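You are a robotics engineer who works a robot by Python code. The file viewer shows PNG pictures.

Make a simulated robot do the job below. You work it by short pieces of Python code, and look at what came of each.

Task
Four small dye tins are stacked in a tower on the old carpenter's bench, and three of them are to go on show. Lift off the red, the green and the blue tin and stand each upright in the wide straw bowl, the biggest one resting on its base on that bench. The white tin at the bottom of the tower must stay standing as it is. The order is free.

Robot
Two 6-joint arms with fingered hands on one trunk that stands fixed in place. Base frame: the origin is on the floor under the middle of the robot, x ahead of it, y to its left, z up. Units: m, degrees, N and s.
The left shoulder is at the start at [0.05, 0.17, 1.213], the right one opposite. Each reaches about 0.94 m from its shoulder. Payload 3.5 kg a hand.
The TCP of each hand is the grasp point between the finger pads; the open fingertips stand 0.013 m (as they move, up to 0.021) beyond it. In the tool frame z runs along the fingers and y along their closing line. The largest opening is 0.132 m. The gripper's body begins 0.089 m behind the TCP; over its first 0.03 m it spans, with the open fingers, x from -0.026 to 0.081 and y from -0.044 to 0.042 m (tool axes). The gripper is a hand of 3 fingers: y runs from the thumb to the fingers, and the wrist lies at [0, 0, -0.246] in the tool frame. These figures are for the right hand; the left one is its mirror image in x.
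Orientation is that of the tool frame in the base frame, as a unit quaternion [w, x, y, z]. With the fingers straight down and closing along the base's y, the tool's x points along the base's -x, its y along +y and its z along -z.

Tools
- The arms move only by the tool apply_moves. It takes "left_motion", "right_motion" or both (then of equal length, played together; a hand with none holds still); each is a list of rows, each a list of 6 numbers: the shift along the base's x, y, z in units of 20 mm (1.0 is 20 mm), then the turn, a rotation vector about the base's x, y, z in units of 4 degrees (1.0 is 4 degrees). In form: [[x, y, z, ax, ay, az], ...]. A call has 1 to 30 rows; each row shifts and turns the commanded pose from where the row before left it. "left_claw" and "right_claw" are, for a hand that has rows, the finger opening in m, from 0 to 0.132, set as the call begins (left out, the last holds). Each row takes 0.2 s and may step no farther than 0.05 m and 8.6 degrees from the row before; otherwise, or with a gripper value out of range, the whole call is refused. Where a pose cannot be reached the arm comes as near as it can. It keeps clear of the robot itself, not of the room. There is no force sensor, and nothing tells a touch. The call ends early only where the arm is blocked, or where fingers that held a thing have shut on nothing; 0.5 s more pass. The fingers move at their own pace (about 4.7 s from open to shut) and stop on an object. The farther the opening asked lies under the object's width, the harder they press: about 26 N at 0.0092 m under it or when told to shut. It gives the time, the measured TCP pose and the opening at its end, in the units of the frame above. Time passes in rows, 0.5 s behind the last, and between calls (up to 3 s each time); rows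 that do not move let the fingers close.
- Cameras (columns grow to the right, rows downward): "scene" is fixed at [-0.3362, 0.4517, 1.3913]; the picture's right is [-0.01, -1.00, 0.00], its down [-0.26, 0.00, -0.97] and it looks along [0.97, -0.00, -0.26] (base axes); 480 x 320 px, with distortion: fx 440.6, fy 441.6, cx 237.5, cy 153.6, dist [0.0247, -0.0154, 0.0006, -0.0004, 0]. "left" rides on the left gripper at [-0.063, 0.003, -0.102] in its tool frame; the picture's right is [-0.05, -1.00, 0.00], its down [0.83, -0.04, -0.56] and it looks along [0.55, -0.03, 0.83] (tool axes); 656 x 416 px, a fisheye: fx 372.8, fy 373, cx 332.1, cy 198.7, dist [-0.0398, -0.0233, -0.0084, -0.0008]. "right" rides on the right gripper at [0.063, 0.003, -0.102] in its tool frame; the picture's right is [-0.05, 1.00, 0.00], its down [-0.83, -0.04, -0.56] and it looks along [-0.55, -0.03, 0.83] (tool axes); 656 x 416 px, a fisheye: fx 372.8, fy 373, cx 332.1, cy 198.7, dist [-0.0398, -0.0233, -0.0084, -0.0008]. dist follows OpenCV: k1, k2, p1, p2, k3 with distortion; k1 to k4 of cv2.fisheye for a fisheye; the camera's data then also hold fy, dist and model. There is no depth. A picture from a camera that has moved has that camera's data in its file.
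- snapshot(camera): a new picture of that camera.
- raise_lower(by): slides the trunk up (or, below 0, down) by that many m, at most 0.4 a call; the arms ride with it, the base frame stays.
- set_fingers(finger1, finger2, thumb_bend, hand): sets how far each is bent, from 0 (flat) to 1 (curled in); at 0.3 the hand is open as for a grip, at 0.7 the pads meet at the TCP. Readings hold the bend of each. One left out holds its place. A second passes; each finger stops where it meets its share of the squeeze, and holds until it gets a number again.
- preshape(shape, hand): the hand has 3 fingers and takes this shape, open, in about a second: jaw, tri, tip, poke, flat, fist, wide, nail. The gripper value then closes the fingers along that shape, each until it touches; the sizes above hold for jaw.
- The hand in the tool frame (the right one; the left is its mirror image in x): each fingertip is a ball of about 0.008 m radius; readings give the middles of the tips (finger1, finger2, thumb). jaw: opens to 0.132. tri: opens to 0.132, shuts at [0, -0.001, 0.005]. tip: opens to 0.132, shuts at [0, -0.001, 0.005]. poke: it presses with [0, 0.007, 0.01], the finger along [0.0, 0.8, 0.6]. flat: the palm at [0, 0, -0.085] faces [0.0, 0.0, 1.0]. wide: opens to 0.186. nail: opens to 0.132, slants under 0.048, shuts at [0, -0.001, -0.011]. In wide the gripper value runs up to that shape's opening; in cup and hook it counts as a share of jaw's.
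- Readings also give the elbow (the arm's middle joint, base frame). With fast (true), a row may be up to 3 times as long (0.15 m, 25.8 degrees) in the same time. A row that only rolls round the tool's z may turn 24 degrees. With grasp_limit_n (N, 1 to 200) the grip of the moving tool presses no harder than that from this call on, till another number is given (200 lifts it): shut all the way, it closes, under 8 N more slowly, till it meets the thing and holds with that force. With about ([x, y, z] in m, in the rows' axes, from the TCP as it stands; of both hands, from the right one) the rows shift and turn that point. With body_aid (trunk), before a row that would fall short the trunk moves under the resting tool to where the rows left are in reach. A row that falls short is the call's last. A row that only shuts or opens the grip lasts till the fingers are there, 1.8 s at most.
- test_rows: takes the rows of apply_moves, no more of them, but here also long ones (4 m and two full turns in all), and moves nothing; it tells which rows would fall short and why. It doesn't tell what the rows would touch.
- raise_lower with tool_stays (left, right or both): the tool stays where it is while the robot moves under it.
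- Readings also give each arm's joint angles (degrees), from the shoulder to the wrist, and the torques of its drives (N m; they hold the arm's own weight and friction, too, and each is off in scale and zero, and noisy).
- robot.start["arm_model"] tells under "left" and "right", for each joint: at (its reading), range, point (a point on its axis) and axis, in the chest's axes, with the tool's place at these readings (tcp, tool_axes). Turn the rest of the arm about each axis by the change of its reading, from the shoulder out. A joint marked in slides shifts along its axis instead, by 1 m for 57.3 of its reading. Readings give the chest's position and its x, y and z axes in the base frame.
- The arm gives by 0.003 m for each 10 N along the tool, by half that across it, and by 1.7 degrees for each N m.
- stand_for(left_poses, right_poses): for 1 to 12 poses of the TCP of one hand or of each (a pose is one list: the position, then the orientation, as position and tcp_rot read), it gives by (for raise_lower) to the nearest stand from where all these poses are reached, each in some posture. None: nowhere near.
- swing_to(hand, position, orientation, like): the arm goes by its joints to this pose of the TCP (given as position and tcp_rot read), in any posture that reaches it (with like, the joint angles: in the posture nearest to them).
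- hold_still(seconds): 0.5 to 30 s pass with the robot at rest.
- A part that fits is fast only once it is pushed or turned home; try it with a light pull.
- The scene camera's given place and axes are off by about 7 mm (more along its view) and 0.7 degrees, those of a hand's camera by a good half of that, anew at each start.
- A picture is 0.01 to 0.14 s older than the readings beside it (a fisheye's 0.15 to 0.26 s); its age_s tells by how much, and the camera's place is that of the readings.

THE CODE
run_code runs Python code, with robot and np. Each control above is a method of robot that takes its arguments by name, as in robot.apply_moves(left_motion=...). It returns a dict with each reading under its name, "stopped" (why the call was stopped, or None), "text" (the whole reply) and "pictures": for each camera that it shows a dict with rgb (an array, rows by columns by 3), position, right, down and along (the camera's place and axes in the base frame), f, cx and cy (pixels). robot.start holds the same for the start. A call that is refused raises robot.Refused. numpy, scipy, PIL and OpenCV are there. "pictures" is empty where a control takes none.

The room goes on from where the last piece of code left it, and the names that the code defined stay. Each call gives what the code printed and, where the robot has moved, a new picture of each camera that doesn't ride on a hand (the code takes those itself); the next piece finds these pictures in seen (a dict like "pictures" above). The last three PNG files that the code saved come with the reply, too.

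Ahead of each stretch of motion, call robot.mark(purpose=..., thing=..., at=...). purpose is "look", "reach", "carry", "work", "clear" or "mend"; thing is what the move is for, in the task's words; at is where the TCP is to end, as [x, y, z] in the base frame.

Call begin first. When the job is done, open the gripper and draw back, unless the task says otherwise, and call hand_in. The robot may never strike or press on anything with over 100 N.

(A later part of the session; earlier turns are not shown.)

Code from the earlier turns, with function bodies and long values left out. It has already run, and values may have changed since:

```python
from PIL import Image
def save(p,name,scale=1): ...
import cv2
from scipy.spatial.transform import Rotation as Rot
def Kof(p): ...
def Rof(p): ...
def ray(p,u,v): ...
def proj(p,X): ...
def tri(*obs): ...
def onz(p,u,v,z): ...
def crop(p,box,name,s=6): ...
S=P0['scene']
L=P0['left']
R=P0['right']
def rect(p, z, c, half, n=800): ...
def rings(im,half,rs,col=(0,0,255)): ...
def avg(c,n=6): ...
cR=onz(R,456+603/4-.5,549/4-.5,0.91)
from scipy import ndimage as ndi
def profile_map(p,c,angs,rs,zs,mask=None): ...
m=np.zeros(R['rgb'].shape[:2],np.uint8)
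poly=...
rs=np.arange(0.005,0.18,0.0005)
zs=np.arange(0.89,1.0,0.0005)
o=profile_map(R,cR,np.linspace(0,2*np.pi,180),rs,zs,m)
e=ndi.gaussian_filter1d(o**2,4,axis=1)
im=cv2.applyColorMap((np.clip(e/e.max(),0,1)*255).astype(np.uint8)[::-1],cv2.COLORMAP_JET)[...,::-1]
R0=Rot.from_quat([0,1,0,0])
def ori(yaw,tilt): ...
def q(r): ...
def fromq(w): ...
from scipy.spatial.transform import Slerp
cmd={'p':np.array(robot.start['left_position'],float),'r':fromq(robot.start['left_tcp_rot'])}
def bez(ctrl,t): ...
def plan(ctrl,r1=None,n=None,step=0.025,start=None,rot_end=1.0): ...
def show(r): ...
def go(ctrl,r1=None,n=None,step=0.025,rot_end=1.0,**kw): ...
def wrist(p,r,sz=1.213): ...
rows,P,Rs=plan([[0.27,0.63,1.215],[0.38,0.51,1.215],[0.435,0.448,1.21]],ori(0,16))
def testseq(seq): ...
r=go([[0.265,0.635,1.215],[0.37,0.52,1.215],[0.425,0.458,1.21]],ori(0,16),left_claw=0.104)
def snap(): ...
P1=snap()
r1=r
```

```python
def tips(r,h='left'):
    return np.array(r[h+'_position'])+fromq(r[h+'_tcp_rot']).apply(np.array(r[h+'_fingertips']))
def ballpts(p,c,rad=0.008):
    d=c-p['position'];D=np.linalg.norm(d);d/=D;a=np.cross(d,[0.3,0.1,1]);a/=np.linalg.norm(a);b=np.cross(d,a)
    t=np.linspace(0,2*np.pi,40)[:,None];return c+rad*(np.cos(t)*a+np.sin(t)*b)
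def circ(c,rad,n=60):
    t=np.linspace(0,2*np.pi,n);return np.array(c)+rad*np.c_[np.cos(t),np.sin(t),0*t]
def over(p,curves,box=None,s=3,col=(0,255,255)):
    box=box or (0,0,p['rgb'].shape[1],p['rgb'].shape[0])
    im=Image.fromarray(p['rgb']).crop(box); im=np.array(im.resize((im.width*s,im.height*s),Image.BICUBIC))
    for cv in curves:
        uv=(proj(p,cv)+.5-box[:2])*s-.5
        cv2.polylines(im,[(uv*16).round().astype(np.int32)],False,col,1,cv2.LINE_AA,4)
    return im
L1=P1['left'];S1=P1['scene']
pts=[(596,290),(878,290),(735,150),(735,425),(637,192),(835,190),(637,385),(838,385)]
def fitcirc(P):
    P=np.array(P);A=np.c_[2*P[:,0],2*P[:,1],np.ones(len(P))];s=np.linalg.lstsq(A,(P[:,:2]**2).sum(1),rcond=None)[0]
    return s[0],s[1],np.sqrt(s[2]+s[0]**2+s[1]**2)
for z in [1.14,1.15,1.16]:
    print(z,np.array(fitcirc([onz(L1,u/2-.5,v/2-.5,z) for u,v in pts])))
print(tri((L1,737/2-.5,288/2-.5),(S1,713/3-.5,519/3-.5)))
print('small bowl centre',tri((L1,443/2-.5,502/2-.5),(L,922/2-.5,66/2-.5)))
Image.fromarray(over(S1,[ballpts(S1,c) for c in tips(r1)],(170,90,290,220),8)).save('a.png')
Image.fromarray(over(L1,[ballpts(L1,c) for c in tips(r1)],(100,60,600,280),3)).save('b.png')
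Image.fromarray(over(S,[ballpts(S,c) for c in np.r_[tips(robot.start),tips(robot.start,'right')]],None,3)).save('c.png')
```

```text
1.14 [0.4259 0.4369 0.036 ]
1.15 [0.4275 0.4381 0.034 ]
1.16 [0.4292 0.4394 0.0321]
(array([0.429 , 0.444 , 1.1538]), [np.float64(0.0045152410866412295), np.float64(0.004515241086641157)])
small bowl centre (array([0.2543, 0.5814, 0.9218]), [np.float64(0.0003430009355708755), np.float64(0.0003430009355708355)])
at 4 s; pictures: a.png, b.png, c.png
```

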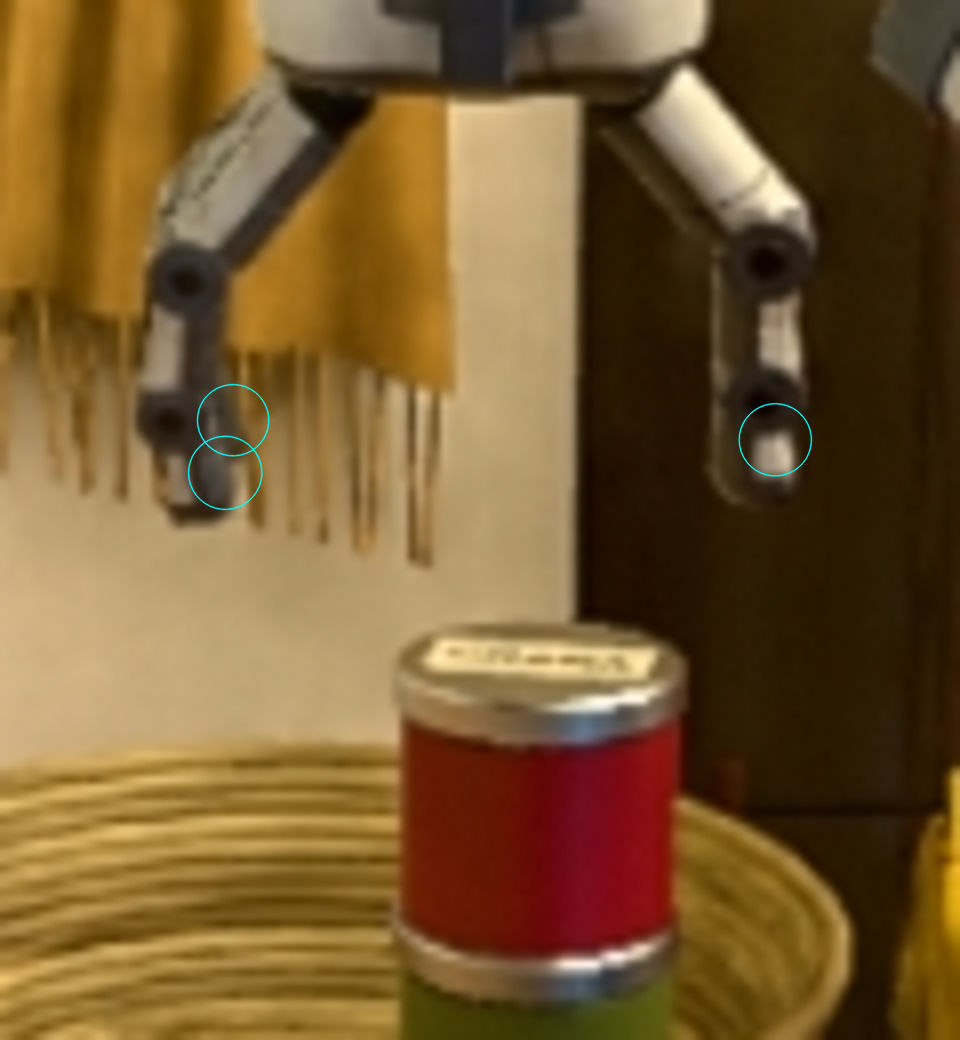

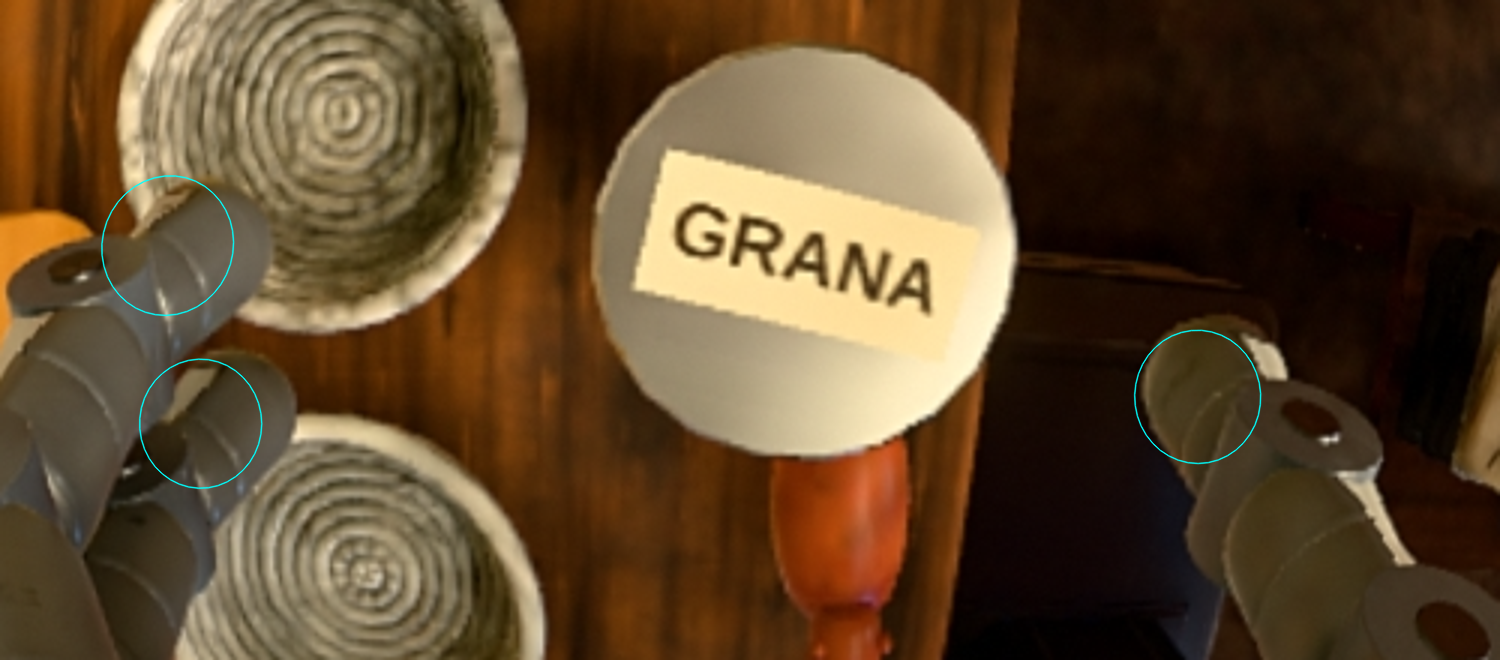

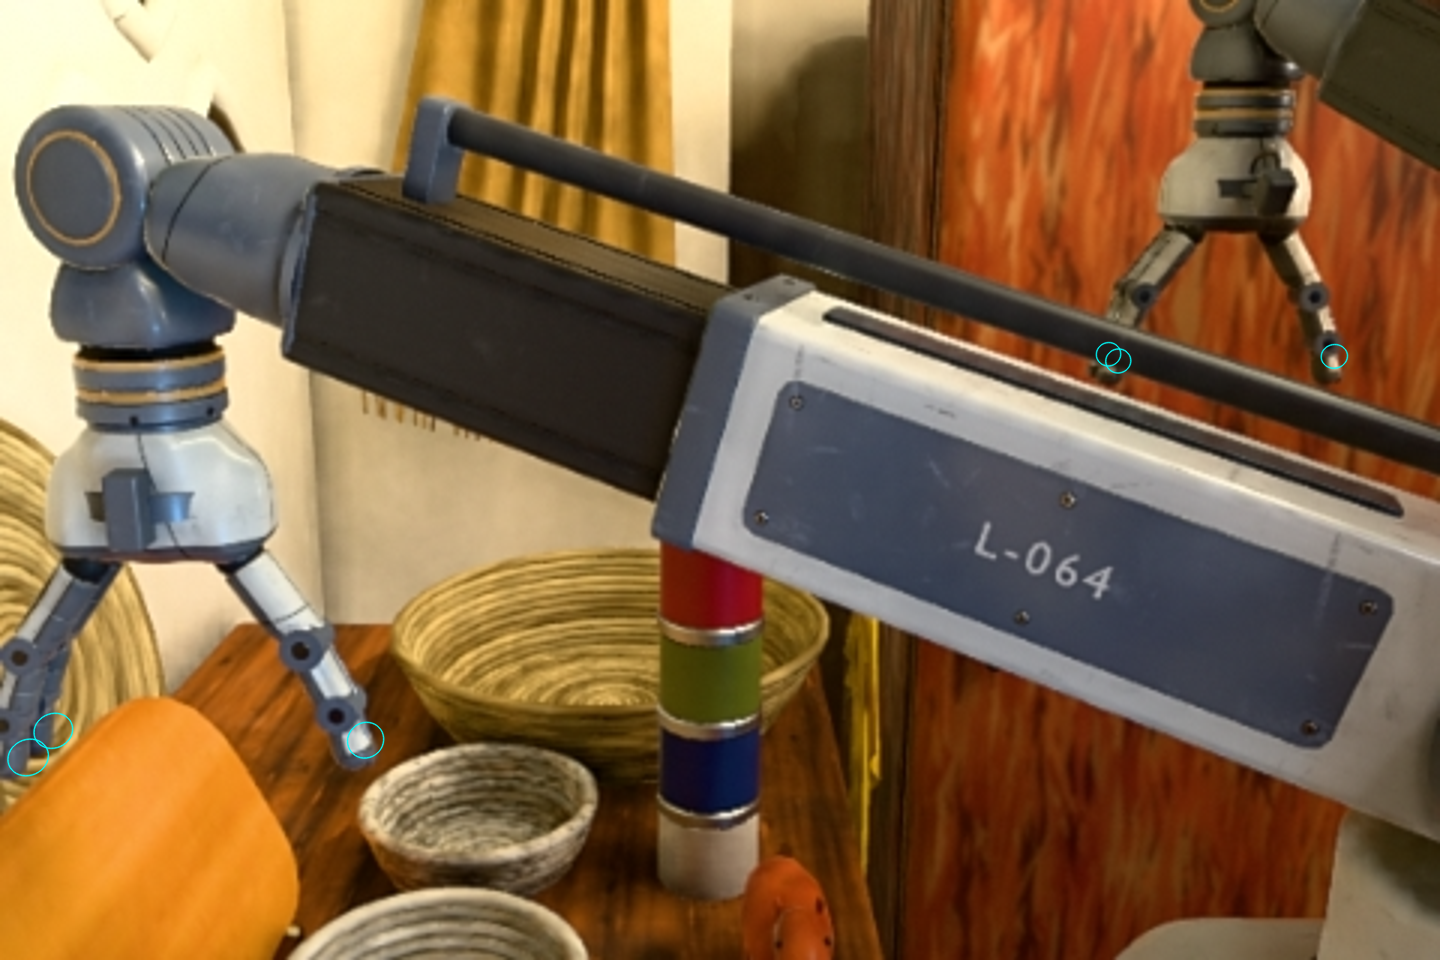

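```python
from scipy.optimize import least_squares
def px(u,v,s=1,o=(0,0)): return (o[0]+u/s-.5,o[1]+v/s-.5)
def fix(p,d):
    Rm=Rof(p); Rn=Rm@Rot.from_rotvec(d[3:]).as_matrix(); z=dict(p)
    z['position']=p['position']+Rm@d[:3]; z['right'],z['down'],z['along']=Rn.T; return z
t0=tips(robot.start);t0r=tips(robot.start,'right');t1=tips(r1)
known=[('scene',S1,t1[2],px(752,465,8,(170,90)),1),('scene',S1,t1[1],px(199,489,8,(170,90)),1),
('scene',S,t0[2],px(354,750,3),1),('scene',S,t0r[2],px(1327,370,3),1),('scene',S,t0r[0],px(1108,371,3),1.5),('scene',S,t0[1],px(10,763,3),1.5),('scene',S,t0[0],px(37,740,3),1.5),
('left',L1,t1[0],px(208,250,3,(100,60)),3),('left',L1,t1[1],px(238,415,3,(100,60)),3),('left',L1,t1[2],px(1213,385,3,(100,60)),3),
('left',L,t0[0],px(268,287,2),3),('left',L,t0[1],px(290,395,2),3),('left',L,t0[2],px(1070,384,2),3),
('right',R,t0r[0],px(1072,293,2),3),('right',R,t0r[1],px(1052,400,2),3),('right',R,t0r[2],px(277,383,2),3)]
free={'lid':[('left',L1,px(737,288,2),1),('scene',S1,px(541,661,8,(170,90)),.5)],
'bowl':[('scene',S,px(650,450,7,(110,170)),.7),('right',R,px(603,549,4,(456,0)),.7)],
'wb':[('left',L1,px(443,502,2),1),('left',L,px(922,66,2),1)],
'eye':[('scene',S,px(1047,1012,7,(110,170)),.7),('left',L,px(1291,194,2),1),('left',L1,px(744,566,2),1.5)],
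'lab1':[('left',L1,px(669,149,3,(100,60)),1),('scene',S1,px(440,637,8,(170,90)),.7)],
'lab2':[('left',L1,px(942,361,3,(100,60)),1),('scene',S1,px(645,682,8,(170,90)),.7)],
}
CI={'scene':0,'left':1,'right':2}
def BA():
    global D,X
    names=list(free); X0=[tri(*[(p,*uv) for c,p,uv,s in free[n]])[0] for n in names]
    pri=np.array([.005,.005,.008]+[.009]*3+([.003]*3+[.005]*3)*2)
    def res(x):
        d=x[:18].reshape(3,6);Xs=x[18:].reshape(-1,3);o=[x[:18]/pri]
        for c,p,P,uv,s in known:o.append((proj(fix(p,d[CI[c]]),P)[0]-uv)/s)
        for n,P in zip(names,Xs):
            for c,p,uv,s in free[n]:o.append((proj(fix(p,d[CI[c]]),P)[0]-uv)/(s*(1.8 if c=='left' else 1)))
        return np.concatenate(o)
    s=least_squares(res,np.r_[np.zeros(18),np.ravel(X0)],x_scale=0.01,loss='soft_l1',f_scale=2)
    sd=np.sqrt(np.diag(np.linalg.inv(s.jac.T@s.jac)))
    D={c:s.x[:18].reshape(3,6)[i] for c,i in CI.items()};X=dict(zip(names,s.x[18:].reshape(-1,3)))
    print('rms',np.sqrt((s.fun**2).mean()),'max',abs(s.fun).max())
    for c in D:print(c,D[c])
    for i,n in enumerate(names):print(n,X[n],sd[18+3*i:21+3*i])
BA()
print(np.array(fitcirc([onz(fix(L1,D['left']),u/2-.5,v/2-.5,X['lid'][2]) for u,v in pts])))
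Sf=fix(S1,D['scene'])
for v in [908,712,500,282]:
    o,d=ray(Sf,110+885/7-.5,170+v/7-.5); print(v,o+d*(X['lid'][0]-0.032-o[0])/d[0])
Image.fromarray(over(Sf,[circ(X['lid']-[0,0,0.06*k],0.0325) for k in range(5)],(190,155,290,310),8)).save('a.png')
```

```text
rms 0.5044589187180053 max 1.8509259340607116
scene [ 0.0001 -0.0053  0.0022 -0.0008  0.007  -0.0089]
left [-0.0027  0.0009 -0.0025 -0.0007 -0.0023  0.0014]
right [-0.      0.0001 -0.001  -0.0016  0.0039  0.0025]
lid [0.429  0.4427 1.1589] [0.001  0.0008 0.0012]
bowl [0.6733 0.5235 0.9218] [0.0035 0.0023 0.0032]
wb [0.2546 0.5852 0.9255] [0.0019 0.0019 0.0043]
eye [0.2548 0.4086 0.988 ] [0.0018 0.0014 0.0016]
lab1 [0.4438 0.4648 1.1599] [0.001  0.0009 0.0016]
lab2 [0.413  0.4198 1.1592] [0.0011 0.0009 0.0014]
[0.4282 0.442  0.0328]
908 [0.397  0.4426 0.9206]
712 [0.397  0.4432 0.9786]
500 [0.397  0.4438 1.0391]
282 [0.397  0.4444 1.0992]
at 4 s; pictures: a.png
```

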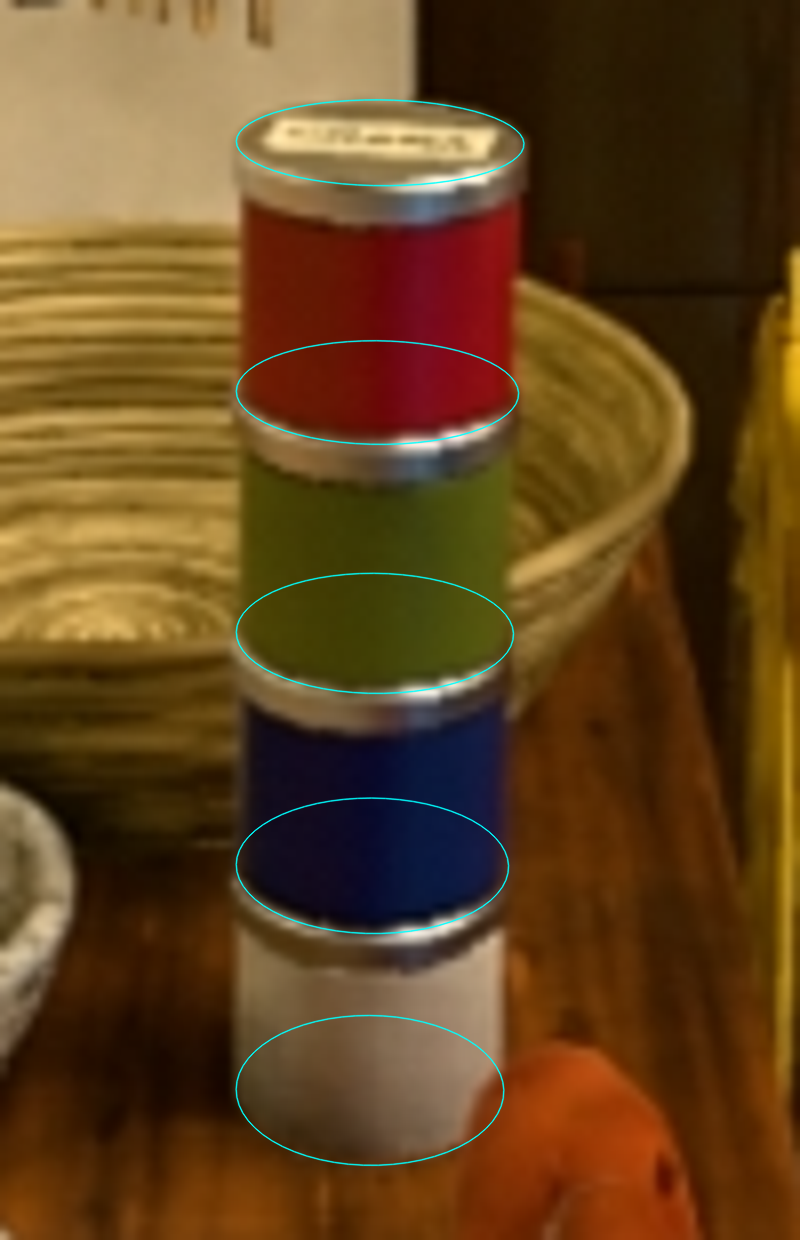

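```python
robot.mark(purpose='reach',thing='red tin',at=[0.428,0.4425,1.134])
r=go([[0.428,0.4425,1.20],[0.428,0.4425,1.18],[0.428,0.4425,1.134]],n=7)
P2=snap(); r2=r
L2=fix(P2['left'],D['left'])
Image.fromarray(over(L2,[circ([0.4285,0.4422,1.159],0.0328)]+[ballpts(L2,c) for c in tips(r2)],None,2)).save('a.png')
crop(P2['scene'],(170,120,310,260),'b.png',6)
print(tips(r2))
```

```text
t 5.8 stopped None pos [0.4268 0.4427 1.1345] err [-0.0012  0.0002  0.0005] rot err [-0.1   0.02 -0.13] w 0.1034
   q [41.3, 111.3, 0.0, 1.1, 10.6, -98.9, 51.5] tau [-1.28, 10.36, -0.56, 9.74, -0.01, 0.19, -0.07] chest [0.0005, 0.0006, 1.213]
[[0.4403 0.5029 1.1325]
 [0.4169 0.5029 1.1262]
 [0.4272 0.3817 1.1309]]
at 6 s; pictures: scene, a.png, b.png
```

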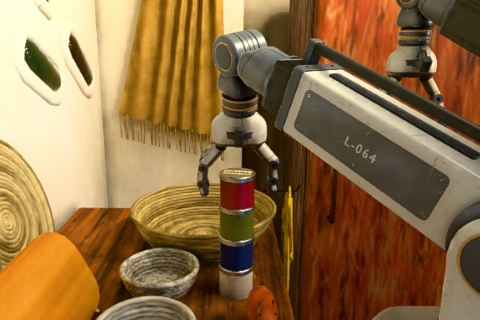

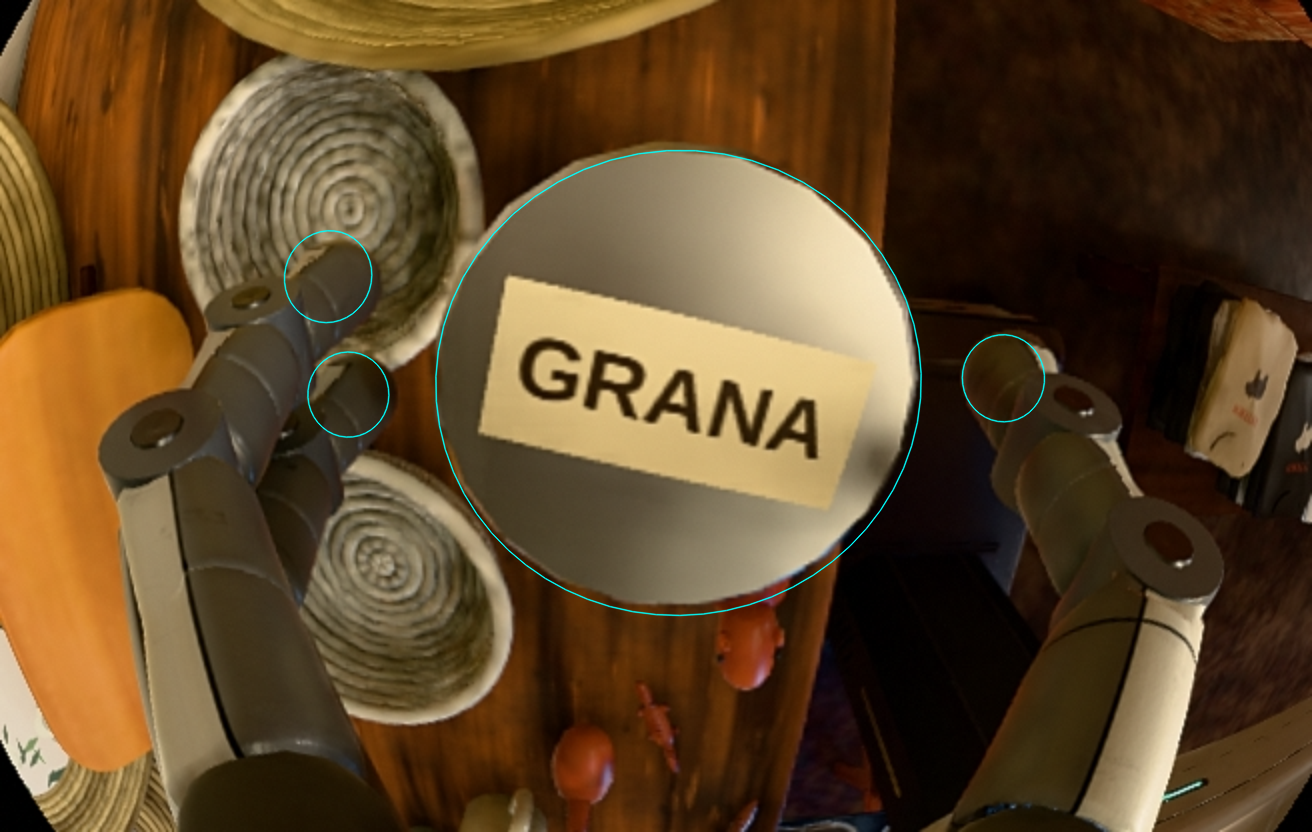

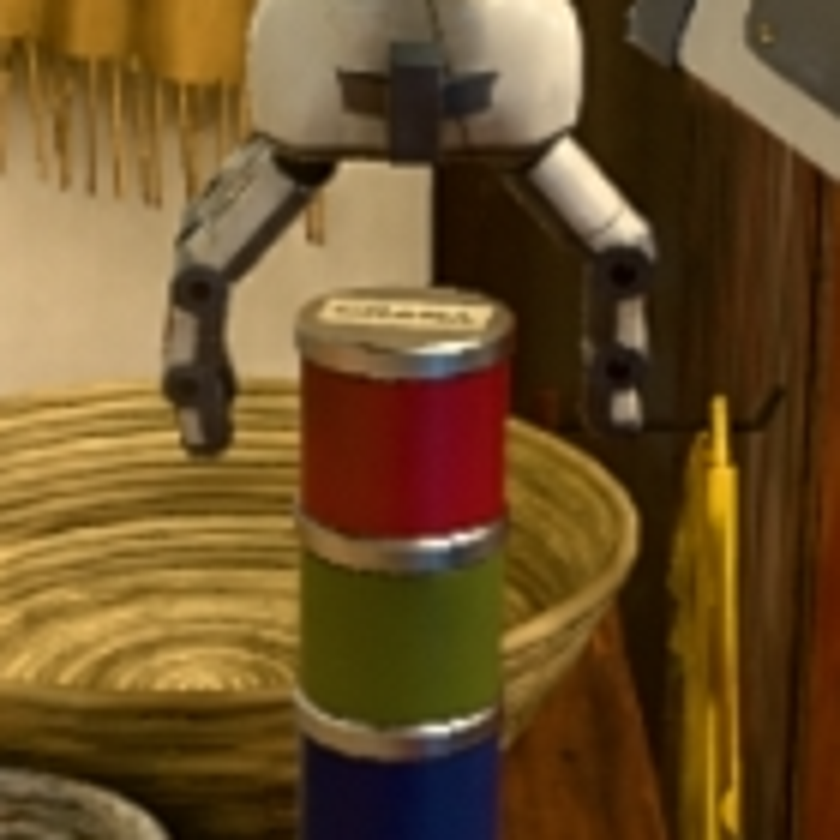

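```python
r=robot.apply_moves(left_motion=[[0]*6],left_claw=0.0,grasp_limit_n=12); show(r)
P3=snap(); r3=r
L3=fix(P3['left'],D['left'])
Image.fromarray(over(L3,[circ([0.4285,0.4422,1.159],0.0328)]+[ballpts(L3,c) for c in tips(r3)],None,2)).save('a.png')
crop(P3['scene'],(170,120,310,310),'b.png',6)
print(tips(r3),r['left_bend'])
```

```text
t 8.6 stopped None pos [0.4269 0.4427 1.1346] err [-0.0011  0.0002  0.0006] rot err [-0.1   0.02 -0.13] w 0.056
   q [41.3, 111.3, 0.0, 1.1, 10.6, -98.9, 51.5] tau [-1.1, 10.69, -0.51, 9.97, 0.05, 0.16, -0.07] chest [0.0005, 0.0005, 1.2129]
[[0.4397 0.4765 1.1324]
 [0.4166 0.4759 1.1269]
 [0.4274 0.4038 1.131 ]] [0.54, 0.55, 0.52]
at 9 s; pictures: scene, a.png, b.png
```

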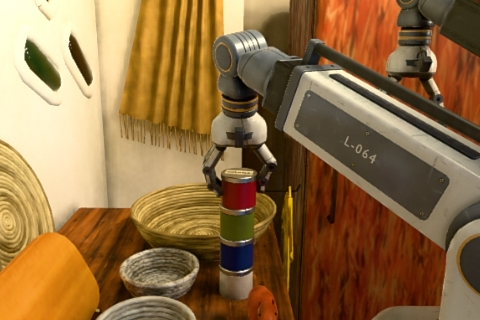

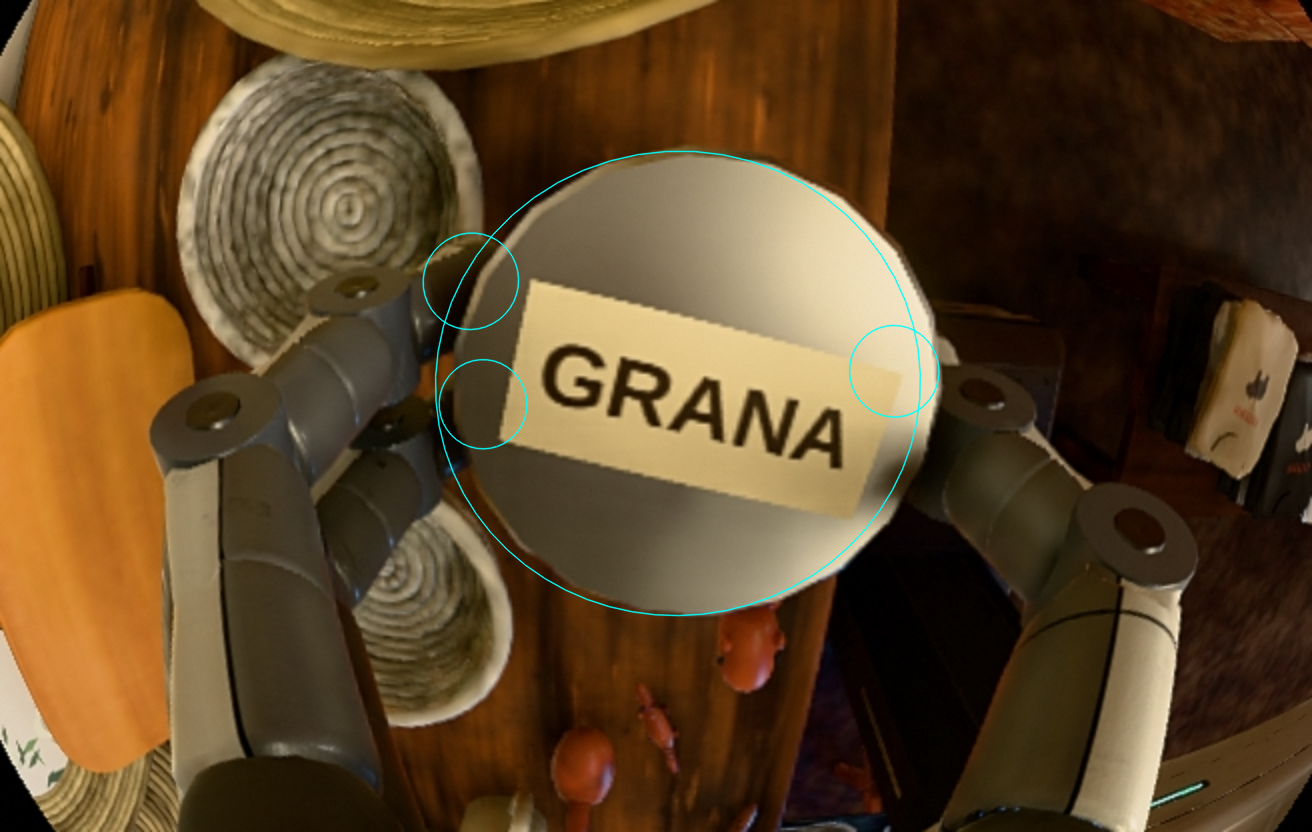

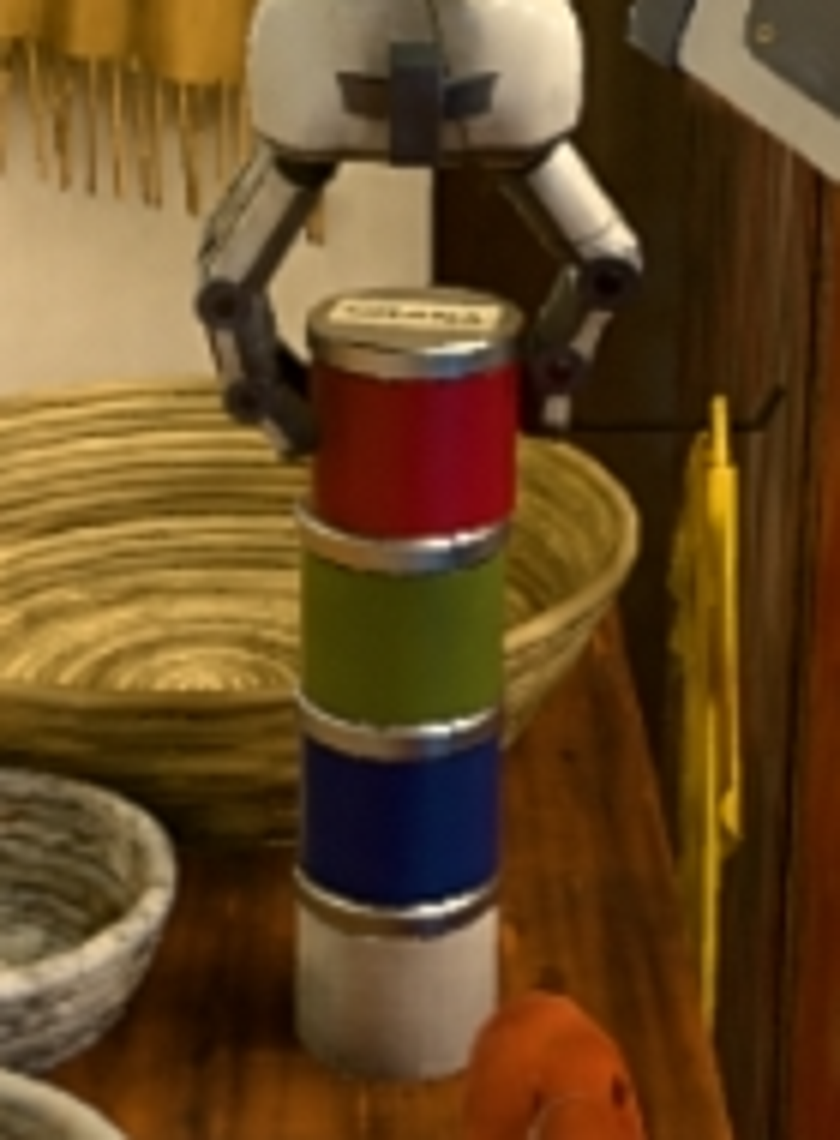

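```python
ctrl=[[0.428,0.4425,1.19],[0.44,0.445,1.20],[0.69,0.512,1.16],[0.720,0.521,1.03]]
rows,P,Rs=plan(ctrl,ori(26,16),step=0.022)
for p_,r_ in zip(P,Rs): print(p_,wrist(p_,r_))
t=robot.test_rows(left_motion=rows+[[0.15,0,-3.7,0,0,0]])['text'];print(t)
if t.startswith('every row'):
    robot.mark(purpose='carry',thing='red tin',at=[0.723,0.521,0.96])
    r=go(ctrl,ori(26,16),step=0.022)
    P4=snap(); r4=r
    save(P4['left'],'left.png',2);crop(P4['scene'],(110,130,310,310),'b.png',6);crop(P4['right'],(456,0,656,280),'a.png',4)
```

```text
[0.428  0.4425 1.134 ] (np.float64(0.442), np.float64(98.6))
[0.4282 0.4425 1.1429] (np.float64(0.445), np.float64(99.5))
[0.4302 0.443  1.156 ] (np.float64(0.451), np.float64(100.8))
[0.4397 0.4455 1.1698] (np.float64(0.464), np.float64(101.6))
[0.4583 0.4503 1.1766] (np.float64(0.482), np.float64(101.2))
[0.4808 0.4563 1.1775] (np.float64(0.501), np.float64(99.9))
[0.5054 0.4628 1.1747] (np.float64(0.52), np.float64(98.2))
[0.5312 0.4697 1.1694] (np.float64(0.541), np.float64(96.4))
[0.5577 0.4768 1.1619] (np.float64(0.561), np.float64(94.4))
[0.5841 0.4839 1.1524] (np.float64(0.582), np.float64(92.4))
[0.6098 0.4908 1.1411] (np.float64(0.603), np.float64(90.5))
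[0.6342 0.4974 1.1282] (np.float64(0.622), np.float64(88.5))
[0.6565 0.5034 1.1138] (np.float64(0.64), np.float64(86.7))
[0.6761 0.5088 1.0982] (np.float64(0.656), np.float64(84.9))
[0.6923 0.5132 1.0819] (np.float64(0.669), np.float64(83.2))
[0.7045 0.5166 1.0658] (np.float64(0.679), np.float64(81.6))
[0.7128 0.5189 1.0508] (np.float64(0.685), np.float64(80.3))
[0.7176 0.5203 1.0385] (np.float64(0.689), np.float64(79.2))
[0.72  0.521 1.03 ] (np.float64(0.691), np.float64(78.4))
every row is in reach
left fingertips at the last pose, as now bent (base frame): [[0.719, 0.556, 0.956], [0.699, 0.545, 0.949], [0.741, 0.484, 0.954]]
t 12.8 stopped None pos [0.7182 0.5202 1.0311] err [-0.0018 -0.0008  0.0011] rot err [ 0.08 -0.02  0.03] w 0.056
   q [27.7, 94.7, 0.0, 15.4, 0.4, -78.7, 88.3] tau [-1.28, 18.28, -0.55, 2.5, -0.14, 0.21, -0.08] chest [0.0006, 0.0014, 1.2113]
at 13 s; pictures: scene, left.png, b.png, a.png
```

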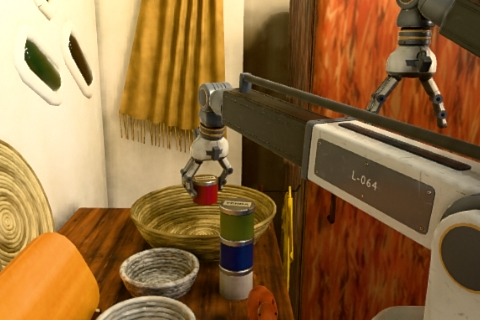

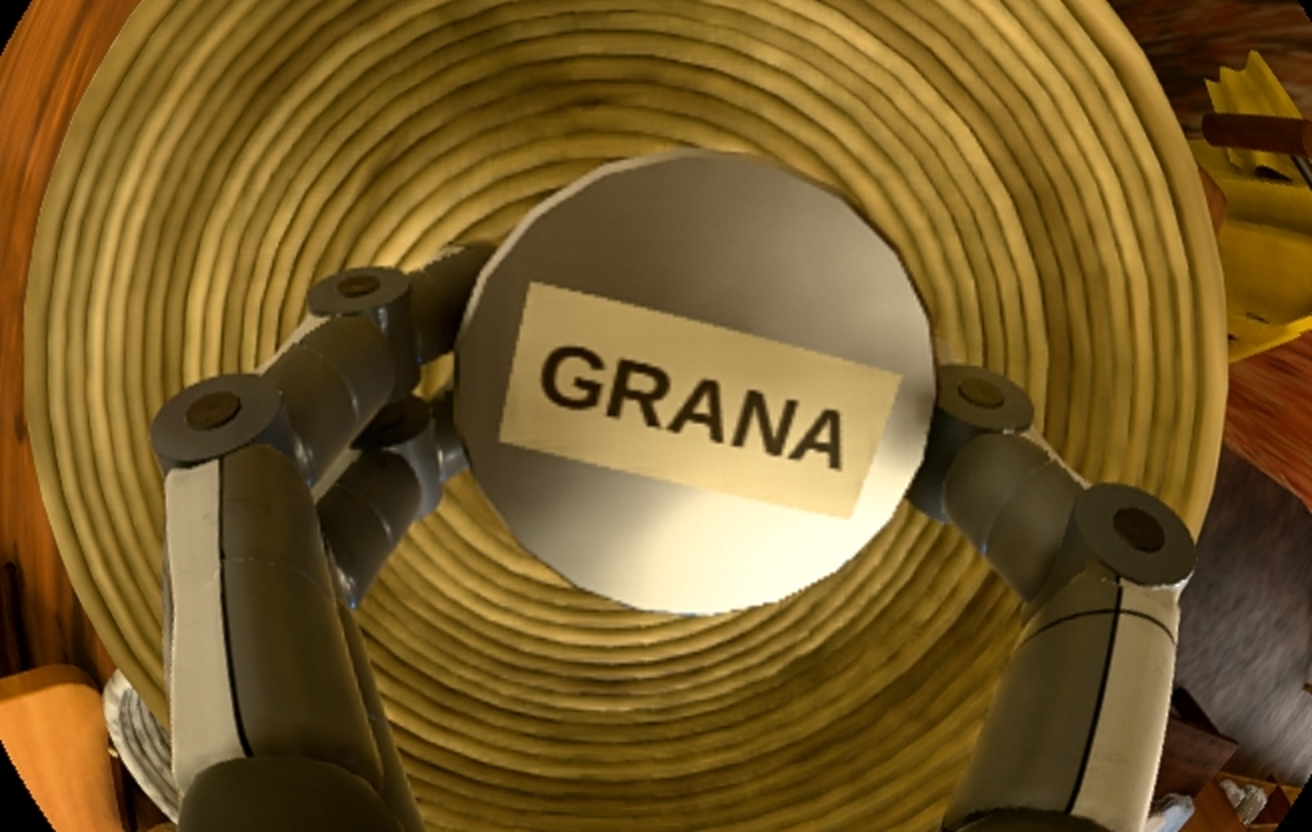

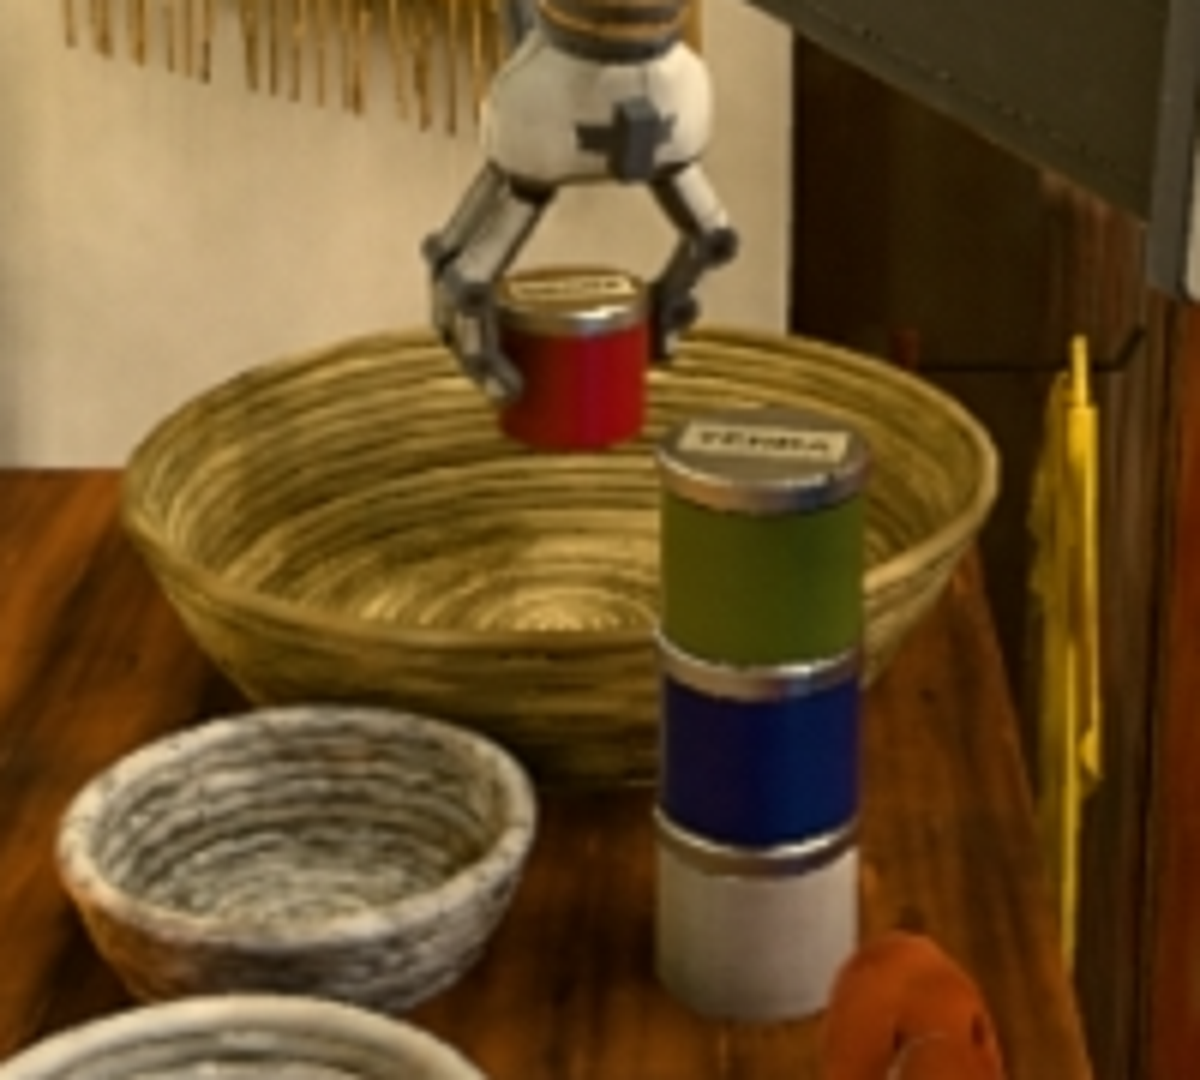

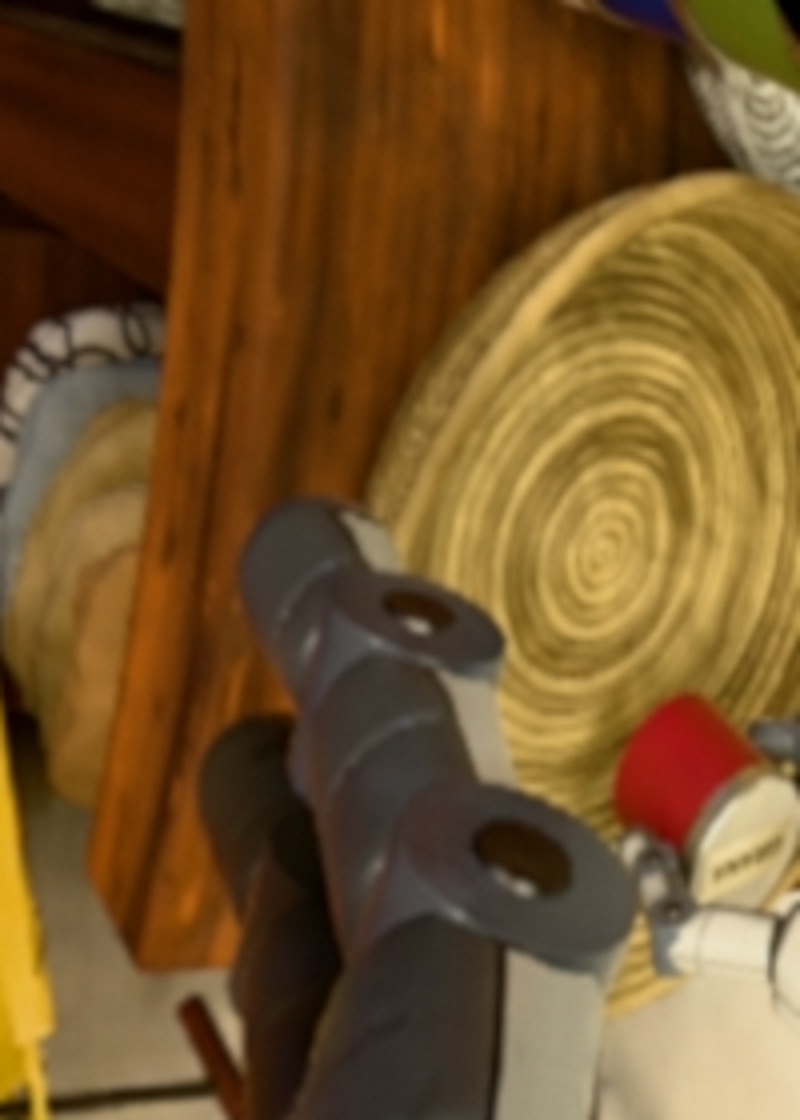

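```python
def tool(r,P): return fromq(r['left_tcp_rot']).inv().apply(np.array(P)-r['left_position'])
def world(r,P): return fromq(r['left_tcp_rot']).apply(P)+r['left_position']
free['lab1'].append(('left',P2['left'],px(508,275,2),1)); free['lab2'].append(('left',P2['left'],px(829,509,2),1))
free['wb'].append(('left',P2['left'],px(381,563,2),1))
free['gb']=[('left',L1,px(429,196,2),1),('left',P2['left'],px(350,209,2),1),('right',P4['right'],px(768,100,4,(456,0)),2)]
BA()
L3=fix(P3['left'],D['left'])
c3=(onz(L3,*px(531,280,2),X['lid'][2])+onz(L3,*px(852,519,2),X['lid'][2]))/2
lid_t=tool(r3,c3); c4=world(r4,lid_t); print(c3,lid_t,c4)
known+= [('scene',P4['scene'],c4,px(570,287,6,(110,130)),.6),('right',P4['right'],c4,px(745,868,4,(456,0)),1.5)]
BA()
L4=fix(P4['left'],D['left']);R4=fix(P4['right'],D['right']);S4=fix(P4['scene'],D['scene'])
cur=[circ(c4,.0325),circ(c4-[0,0,.06],.0315)]+[circ(X['bowl'],x) for x in (0.002,.05,.09)]
Image.fromarray(over(R4,cur,(516,60,656,260),6)).save('a.png')
Image.fromarray(rings(rect(L4,X['bowl'][2],X['bowl'],0.2,1100),0.2,[.002,.05,.07,.09,.11])).save('b.png')
mL=np.ones(L4['rgb'].shape[:2],np.uint8)
for poly in [[(520,225),(400,255),(300,270),(270,360),(140,400),(160,832),(400,832),(365,610),(450,500),(520,500)],[(900,330),(1040,370),(1100,470),(1210,510),(1190,832),(930,832),(1010,600),(900,520)]]:
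    cv2.fillPoly(mL,[(np.array(poly)/2).astype(np.int32)],0)
cv2.circle(mL,(348,192),128,0,-1)
rs=np.arange(0.03,0.18,0.0005); zs=np.arange(0.89,1.02,0.0005)
o=profile_map(L4,X['bowl'],np.linspace(0,2*np.pi,180),rs,zs,mL)
e=ndi.gaussian_filter1d(o**2,4,axis=1)
im=cv2.applyColorMap((np.clip(e/e.max(),0,1)*255).astype(np.uint8)[::-1],cv2.COLORMAP_JET)[...,::-1]
Image.fromarray(im).resize((len(rs)*4,len(zs)*4)).save('c.png')
for j in range(10,len(rs),10): print(round(rs[j],3),round(zs[e[:,j].argmax()],4),round(e[:,j].max(),2))
```

```text
rms 0.713743826823815 max 4.334084978037964
scene [-0.0002 -0.0057  0.0023 -0.0015  0.0073 -0.0092]
left [-0.0025  0.0014 -0.0029  0.0043 -0.0037  0.0007]
right [-0.0006  0.0004 -0.0014  0.0015  0.0071 -0.0017]
lid [0.4294 0.4427 1.1586] [0.001  0.0008 0.0012]
bowl [0.6694 0.523  0.9232] [0.0035 0.0023 0.0034]
wb [0.256  0.5853 0.9251] [0.0018 0.0015 0.0032]
eye [0.2556 0.4085 0.9874] [0.0018 0.0014 0.0016]
lab1 [0.4448 0.4648 1.1593] [0.0007 0.0007 0.0015]
lab2 [0.4138 0.4199 1.1585] [0.0008 0.0008 0.0013]
gb [0.4423 0.5799 0.9484] [0.0017 0.0043 0.0092]
[0.4284 0.4391 1.1586] [-0.0081 -0.0036 -0.0227] [0.7211 0.5176 1.0551]
rms 0.7199647202540164 max 4.025104066947691
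scene [-0.0033 -0.0043  0.0031  0.0003  0.0115 -0.0094]
left [-0.0024  0.0014 -0.003   0.0043 -0.0039  0.0007]
right [-0.0005  0.0006 -0.0012  0.0032  0.0066 -0.0036]
lid [0.4294 0.4426 1.1587] [0.001  0.0008 0.0011]
bowl [0.6674 0.5209 0.9245] [0.0028 0.0021 0.0027]
wb [0.256  0.5852 0.9252] [0.0018 0.0015 0.0032]
eye [0.2556 0.4088 0.9876] [0.0018 0.0014 0.0016]
lab1 [0.4448 0.4647 1.1595] [0.0007 0.0007 0.0014]
lab2 [0.4138 0.4198 1.1586] [0.0008 0.0008 0.0013]
gb [0.4423 0.5805 0.9468] [0.0017 0.0043 0.009 ]
0.035 0.961 0.47
0.04 0.955 0.59
0.045 0.947 0.69
0.05 0.9365 0.77
0.055 0.934 0.81
0.06 0.927 0.88
0.065 0.9195 0.87
0.07 0.913 0.79
0.075 0.928 0.71
0.08 0.9125 0.66
0.085 0.913 0.7
0.09 0.9125 0.6
0.095 0.9125 0.57
0.1 0.9125 0.46
0.105 0.912 0.45
0.11 0.9125 0.4
0.115 0.912 0.42
0.12 0.9125 0.28
0.125 0.9325 0.26
0.13 0.9365 0.39
0.135 0.9495 0.4
0.14 0.9565 0.26
0.145 0.9605 0.33
0.15 0.9745 0.44
0.155 0.9925 0.56
0.16 0.9965 0.56
0.165 0.993 0.25
0.17 1.0035 0.35
0.175 0.9985 0.54
at 13 s; pictures: a.png, b.png, c.png
```

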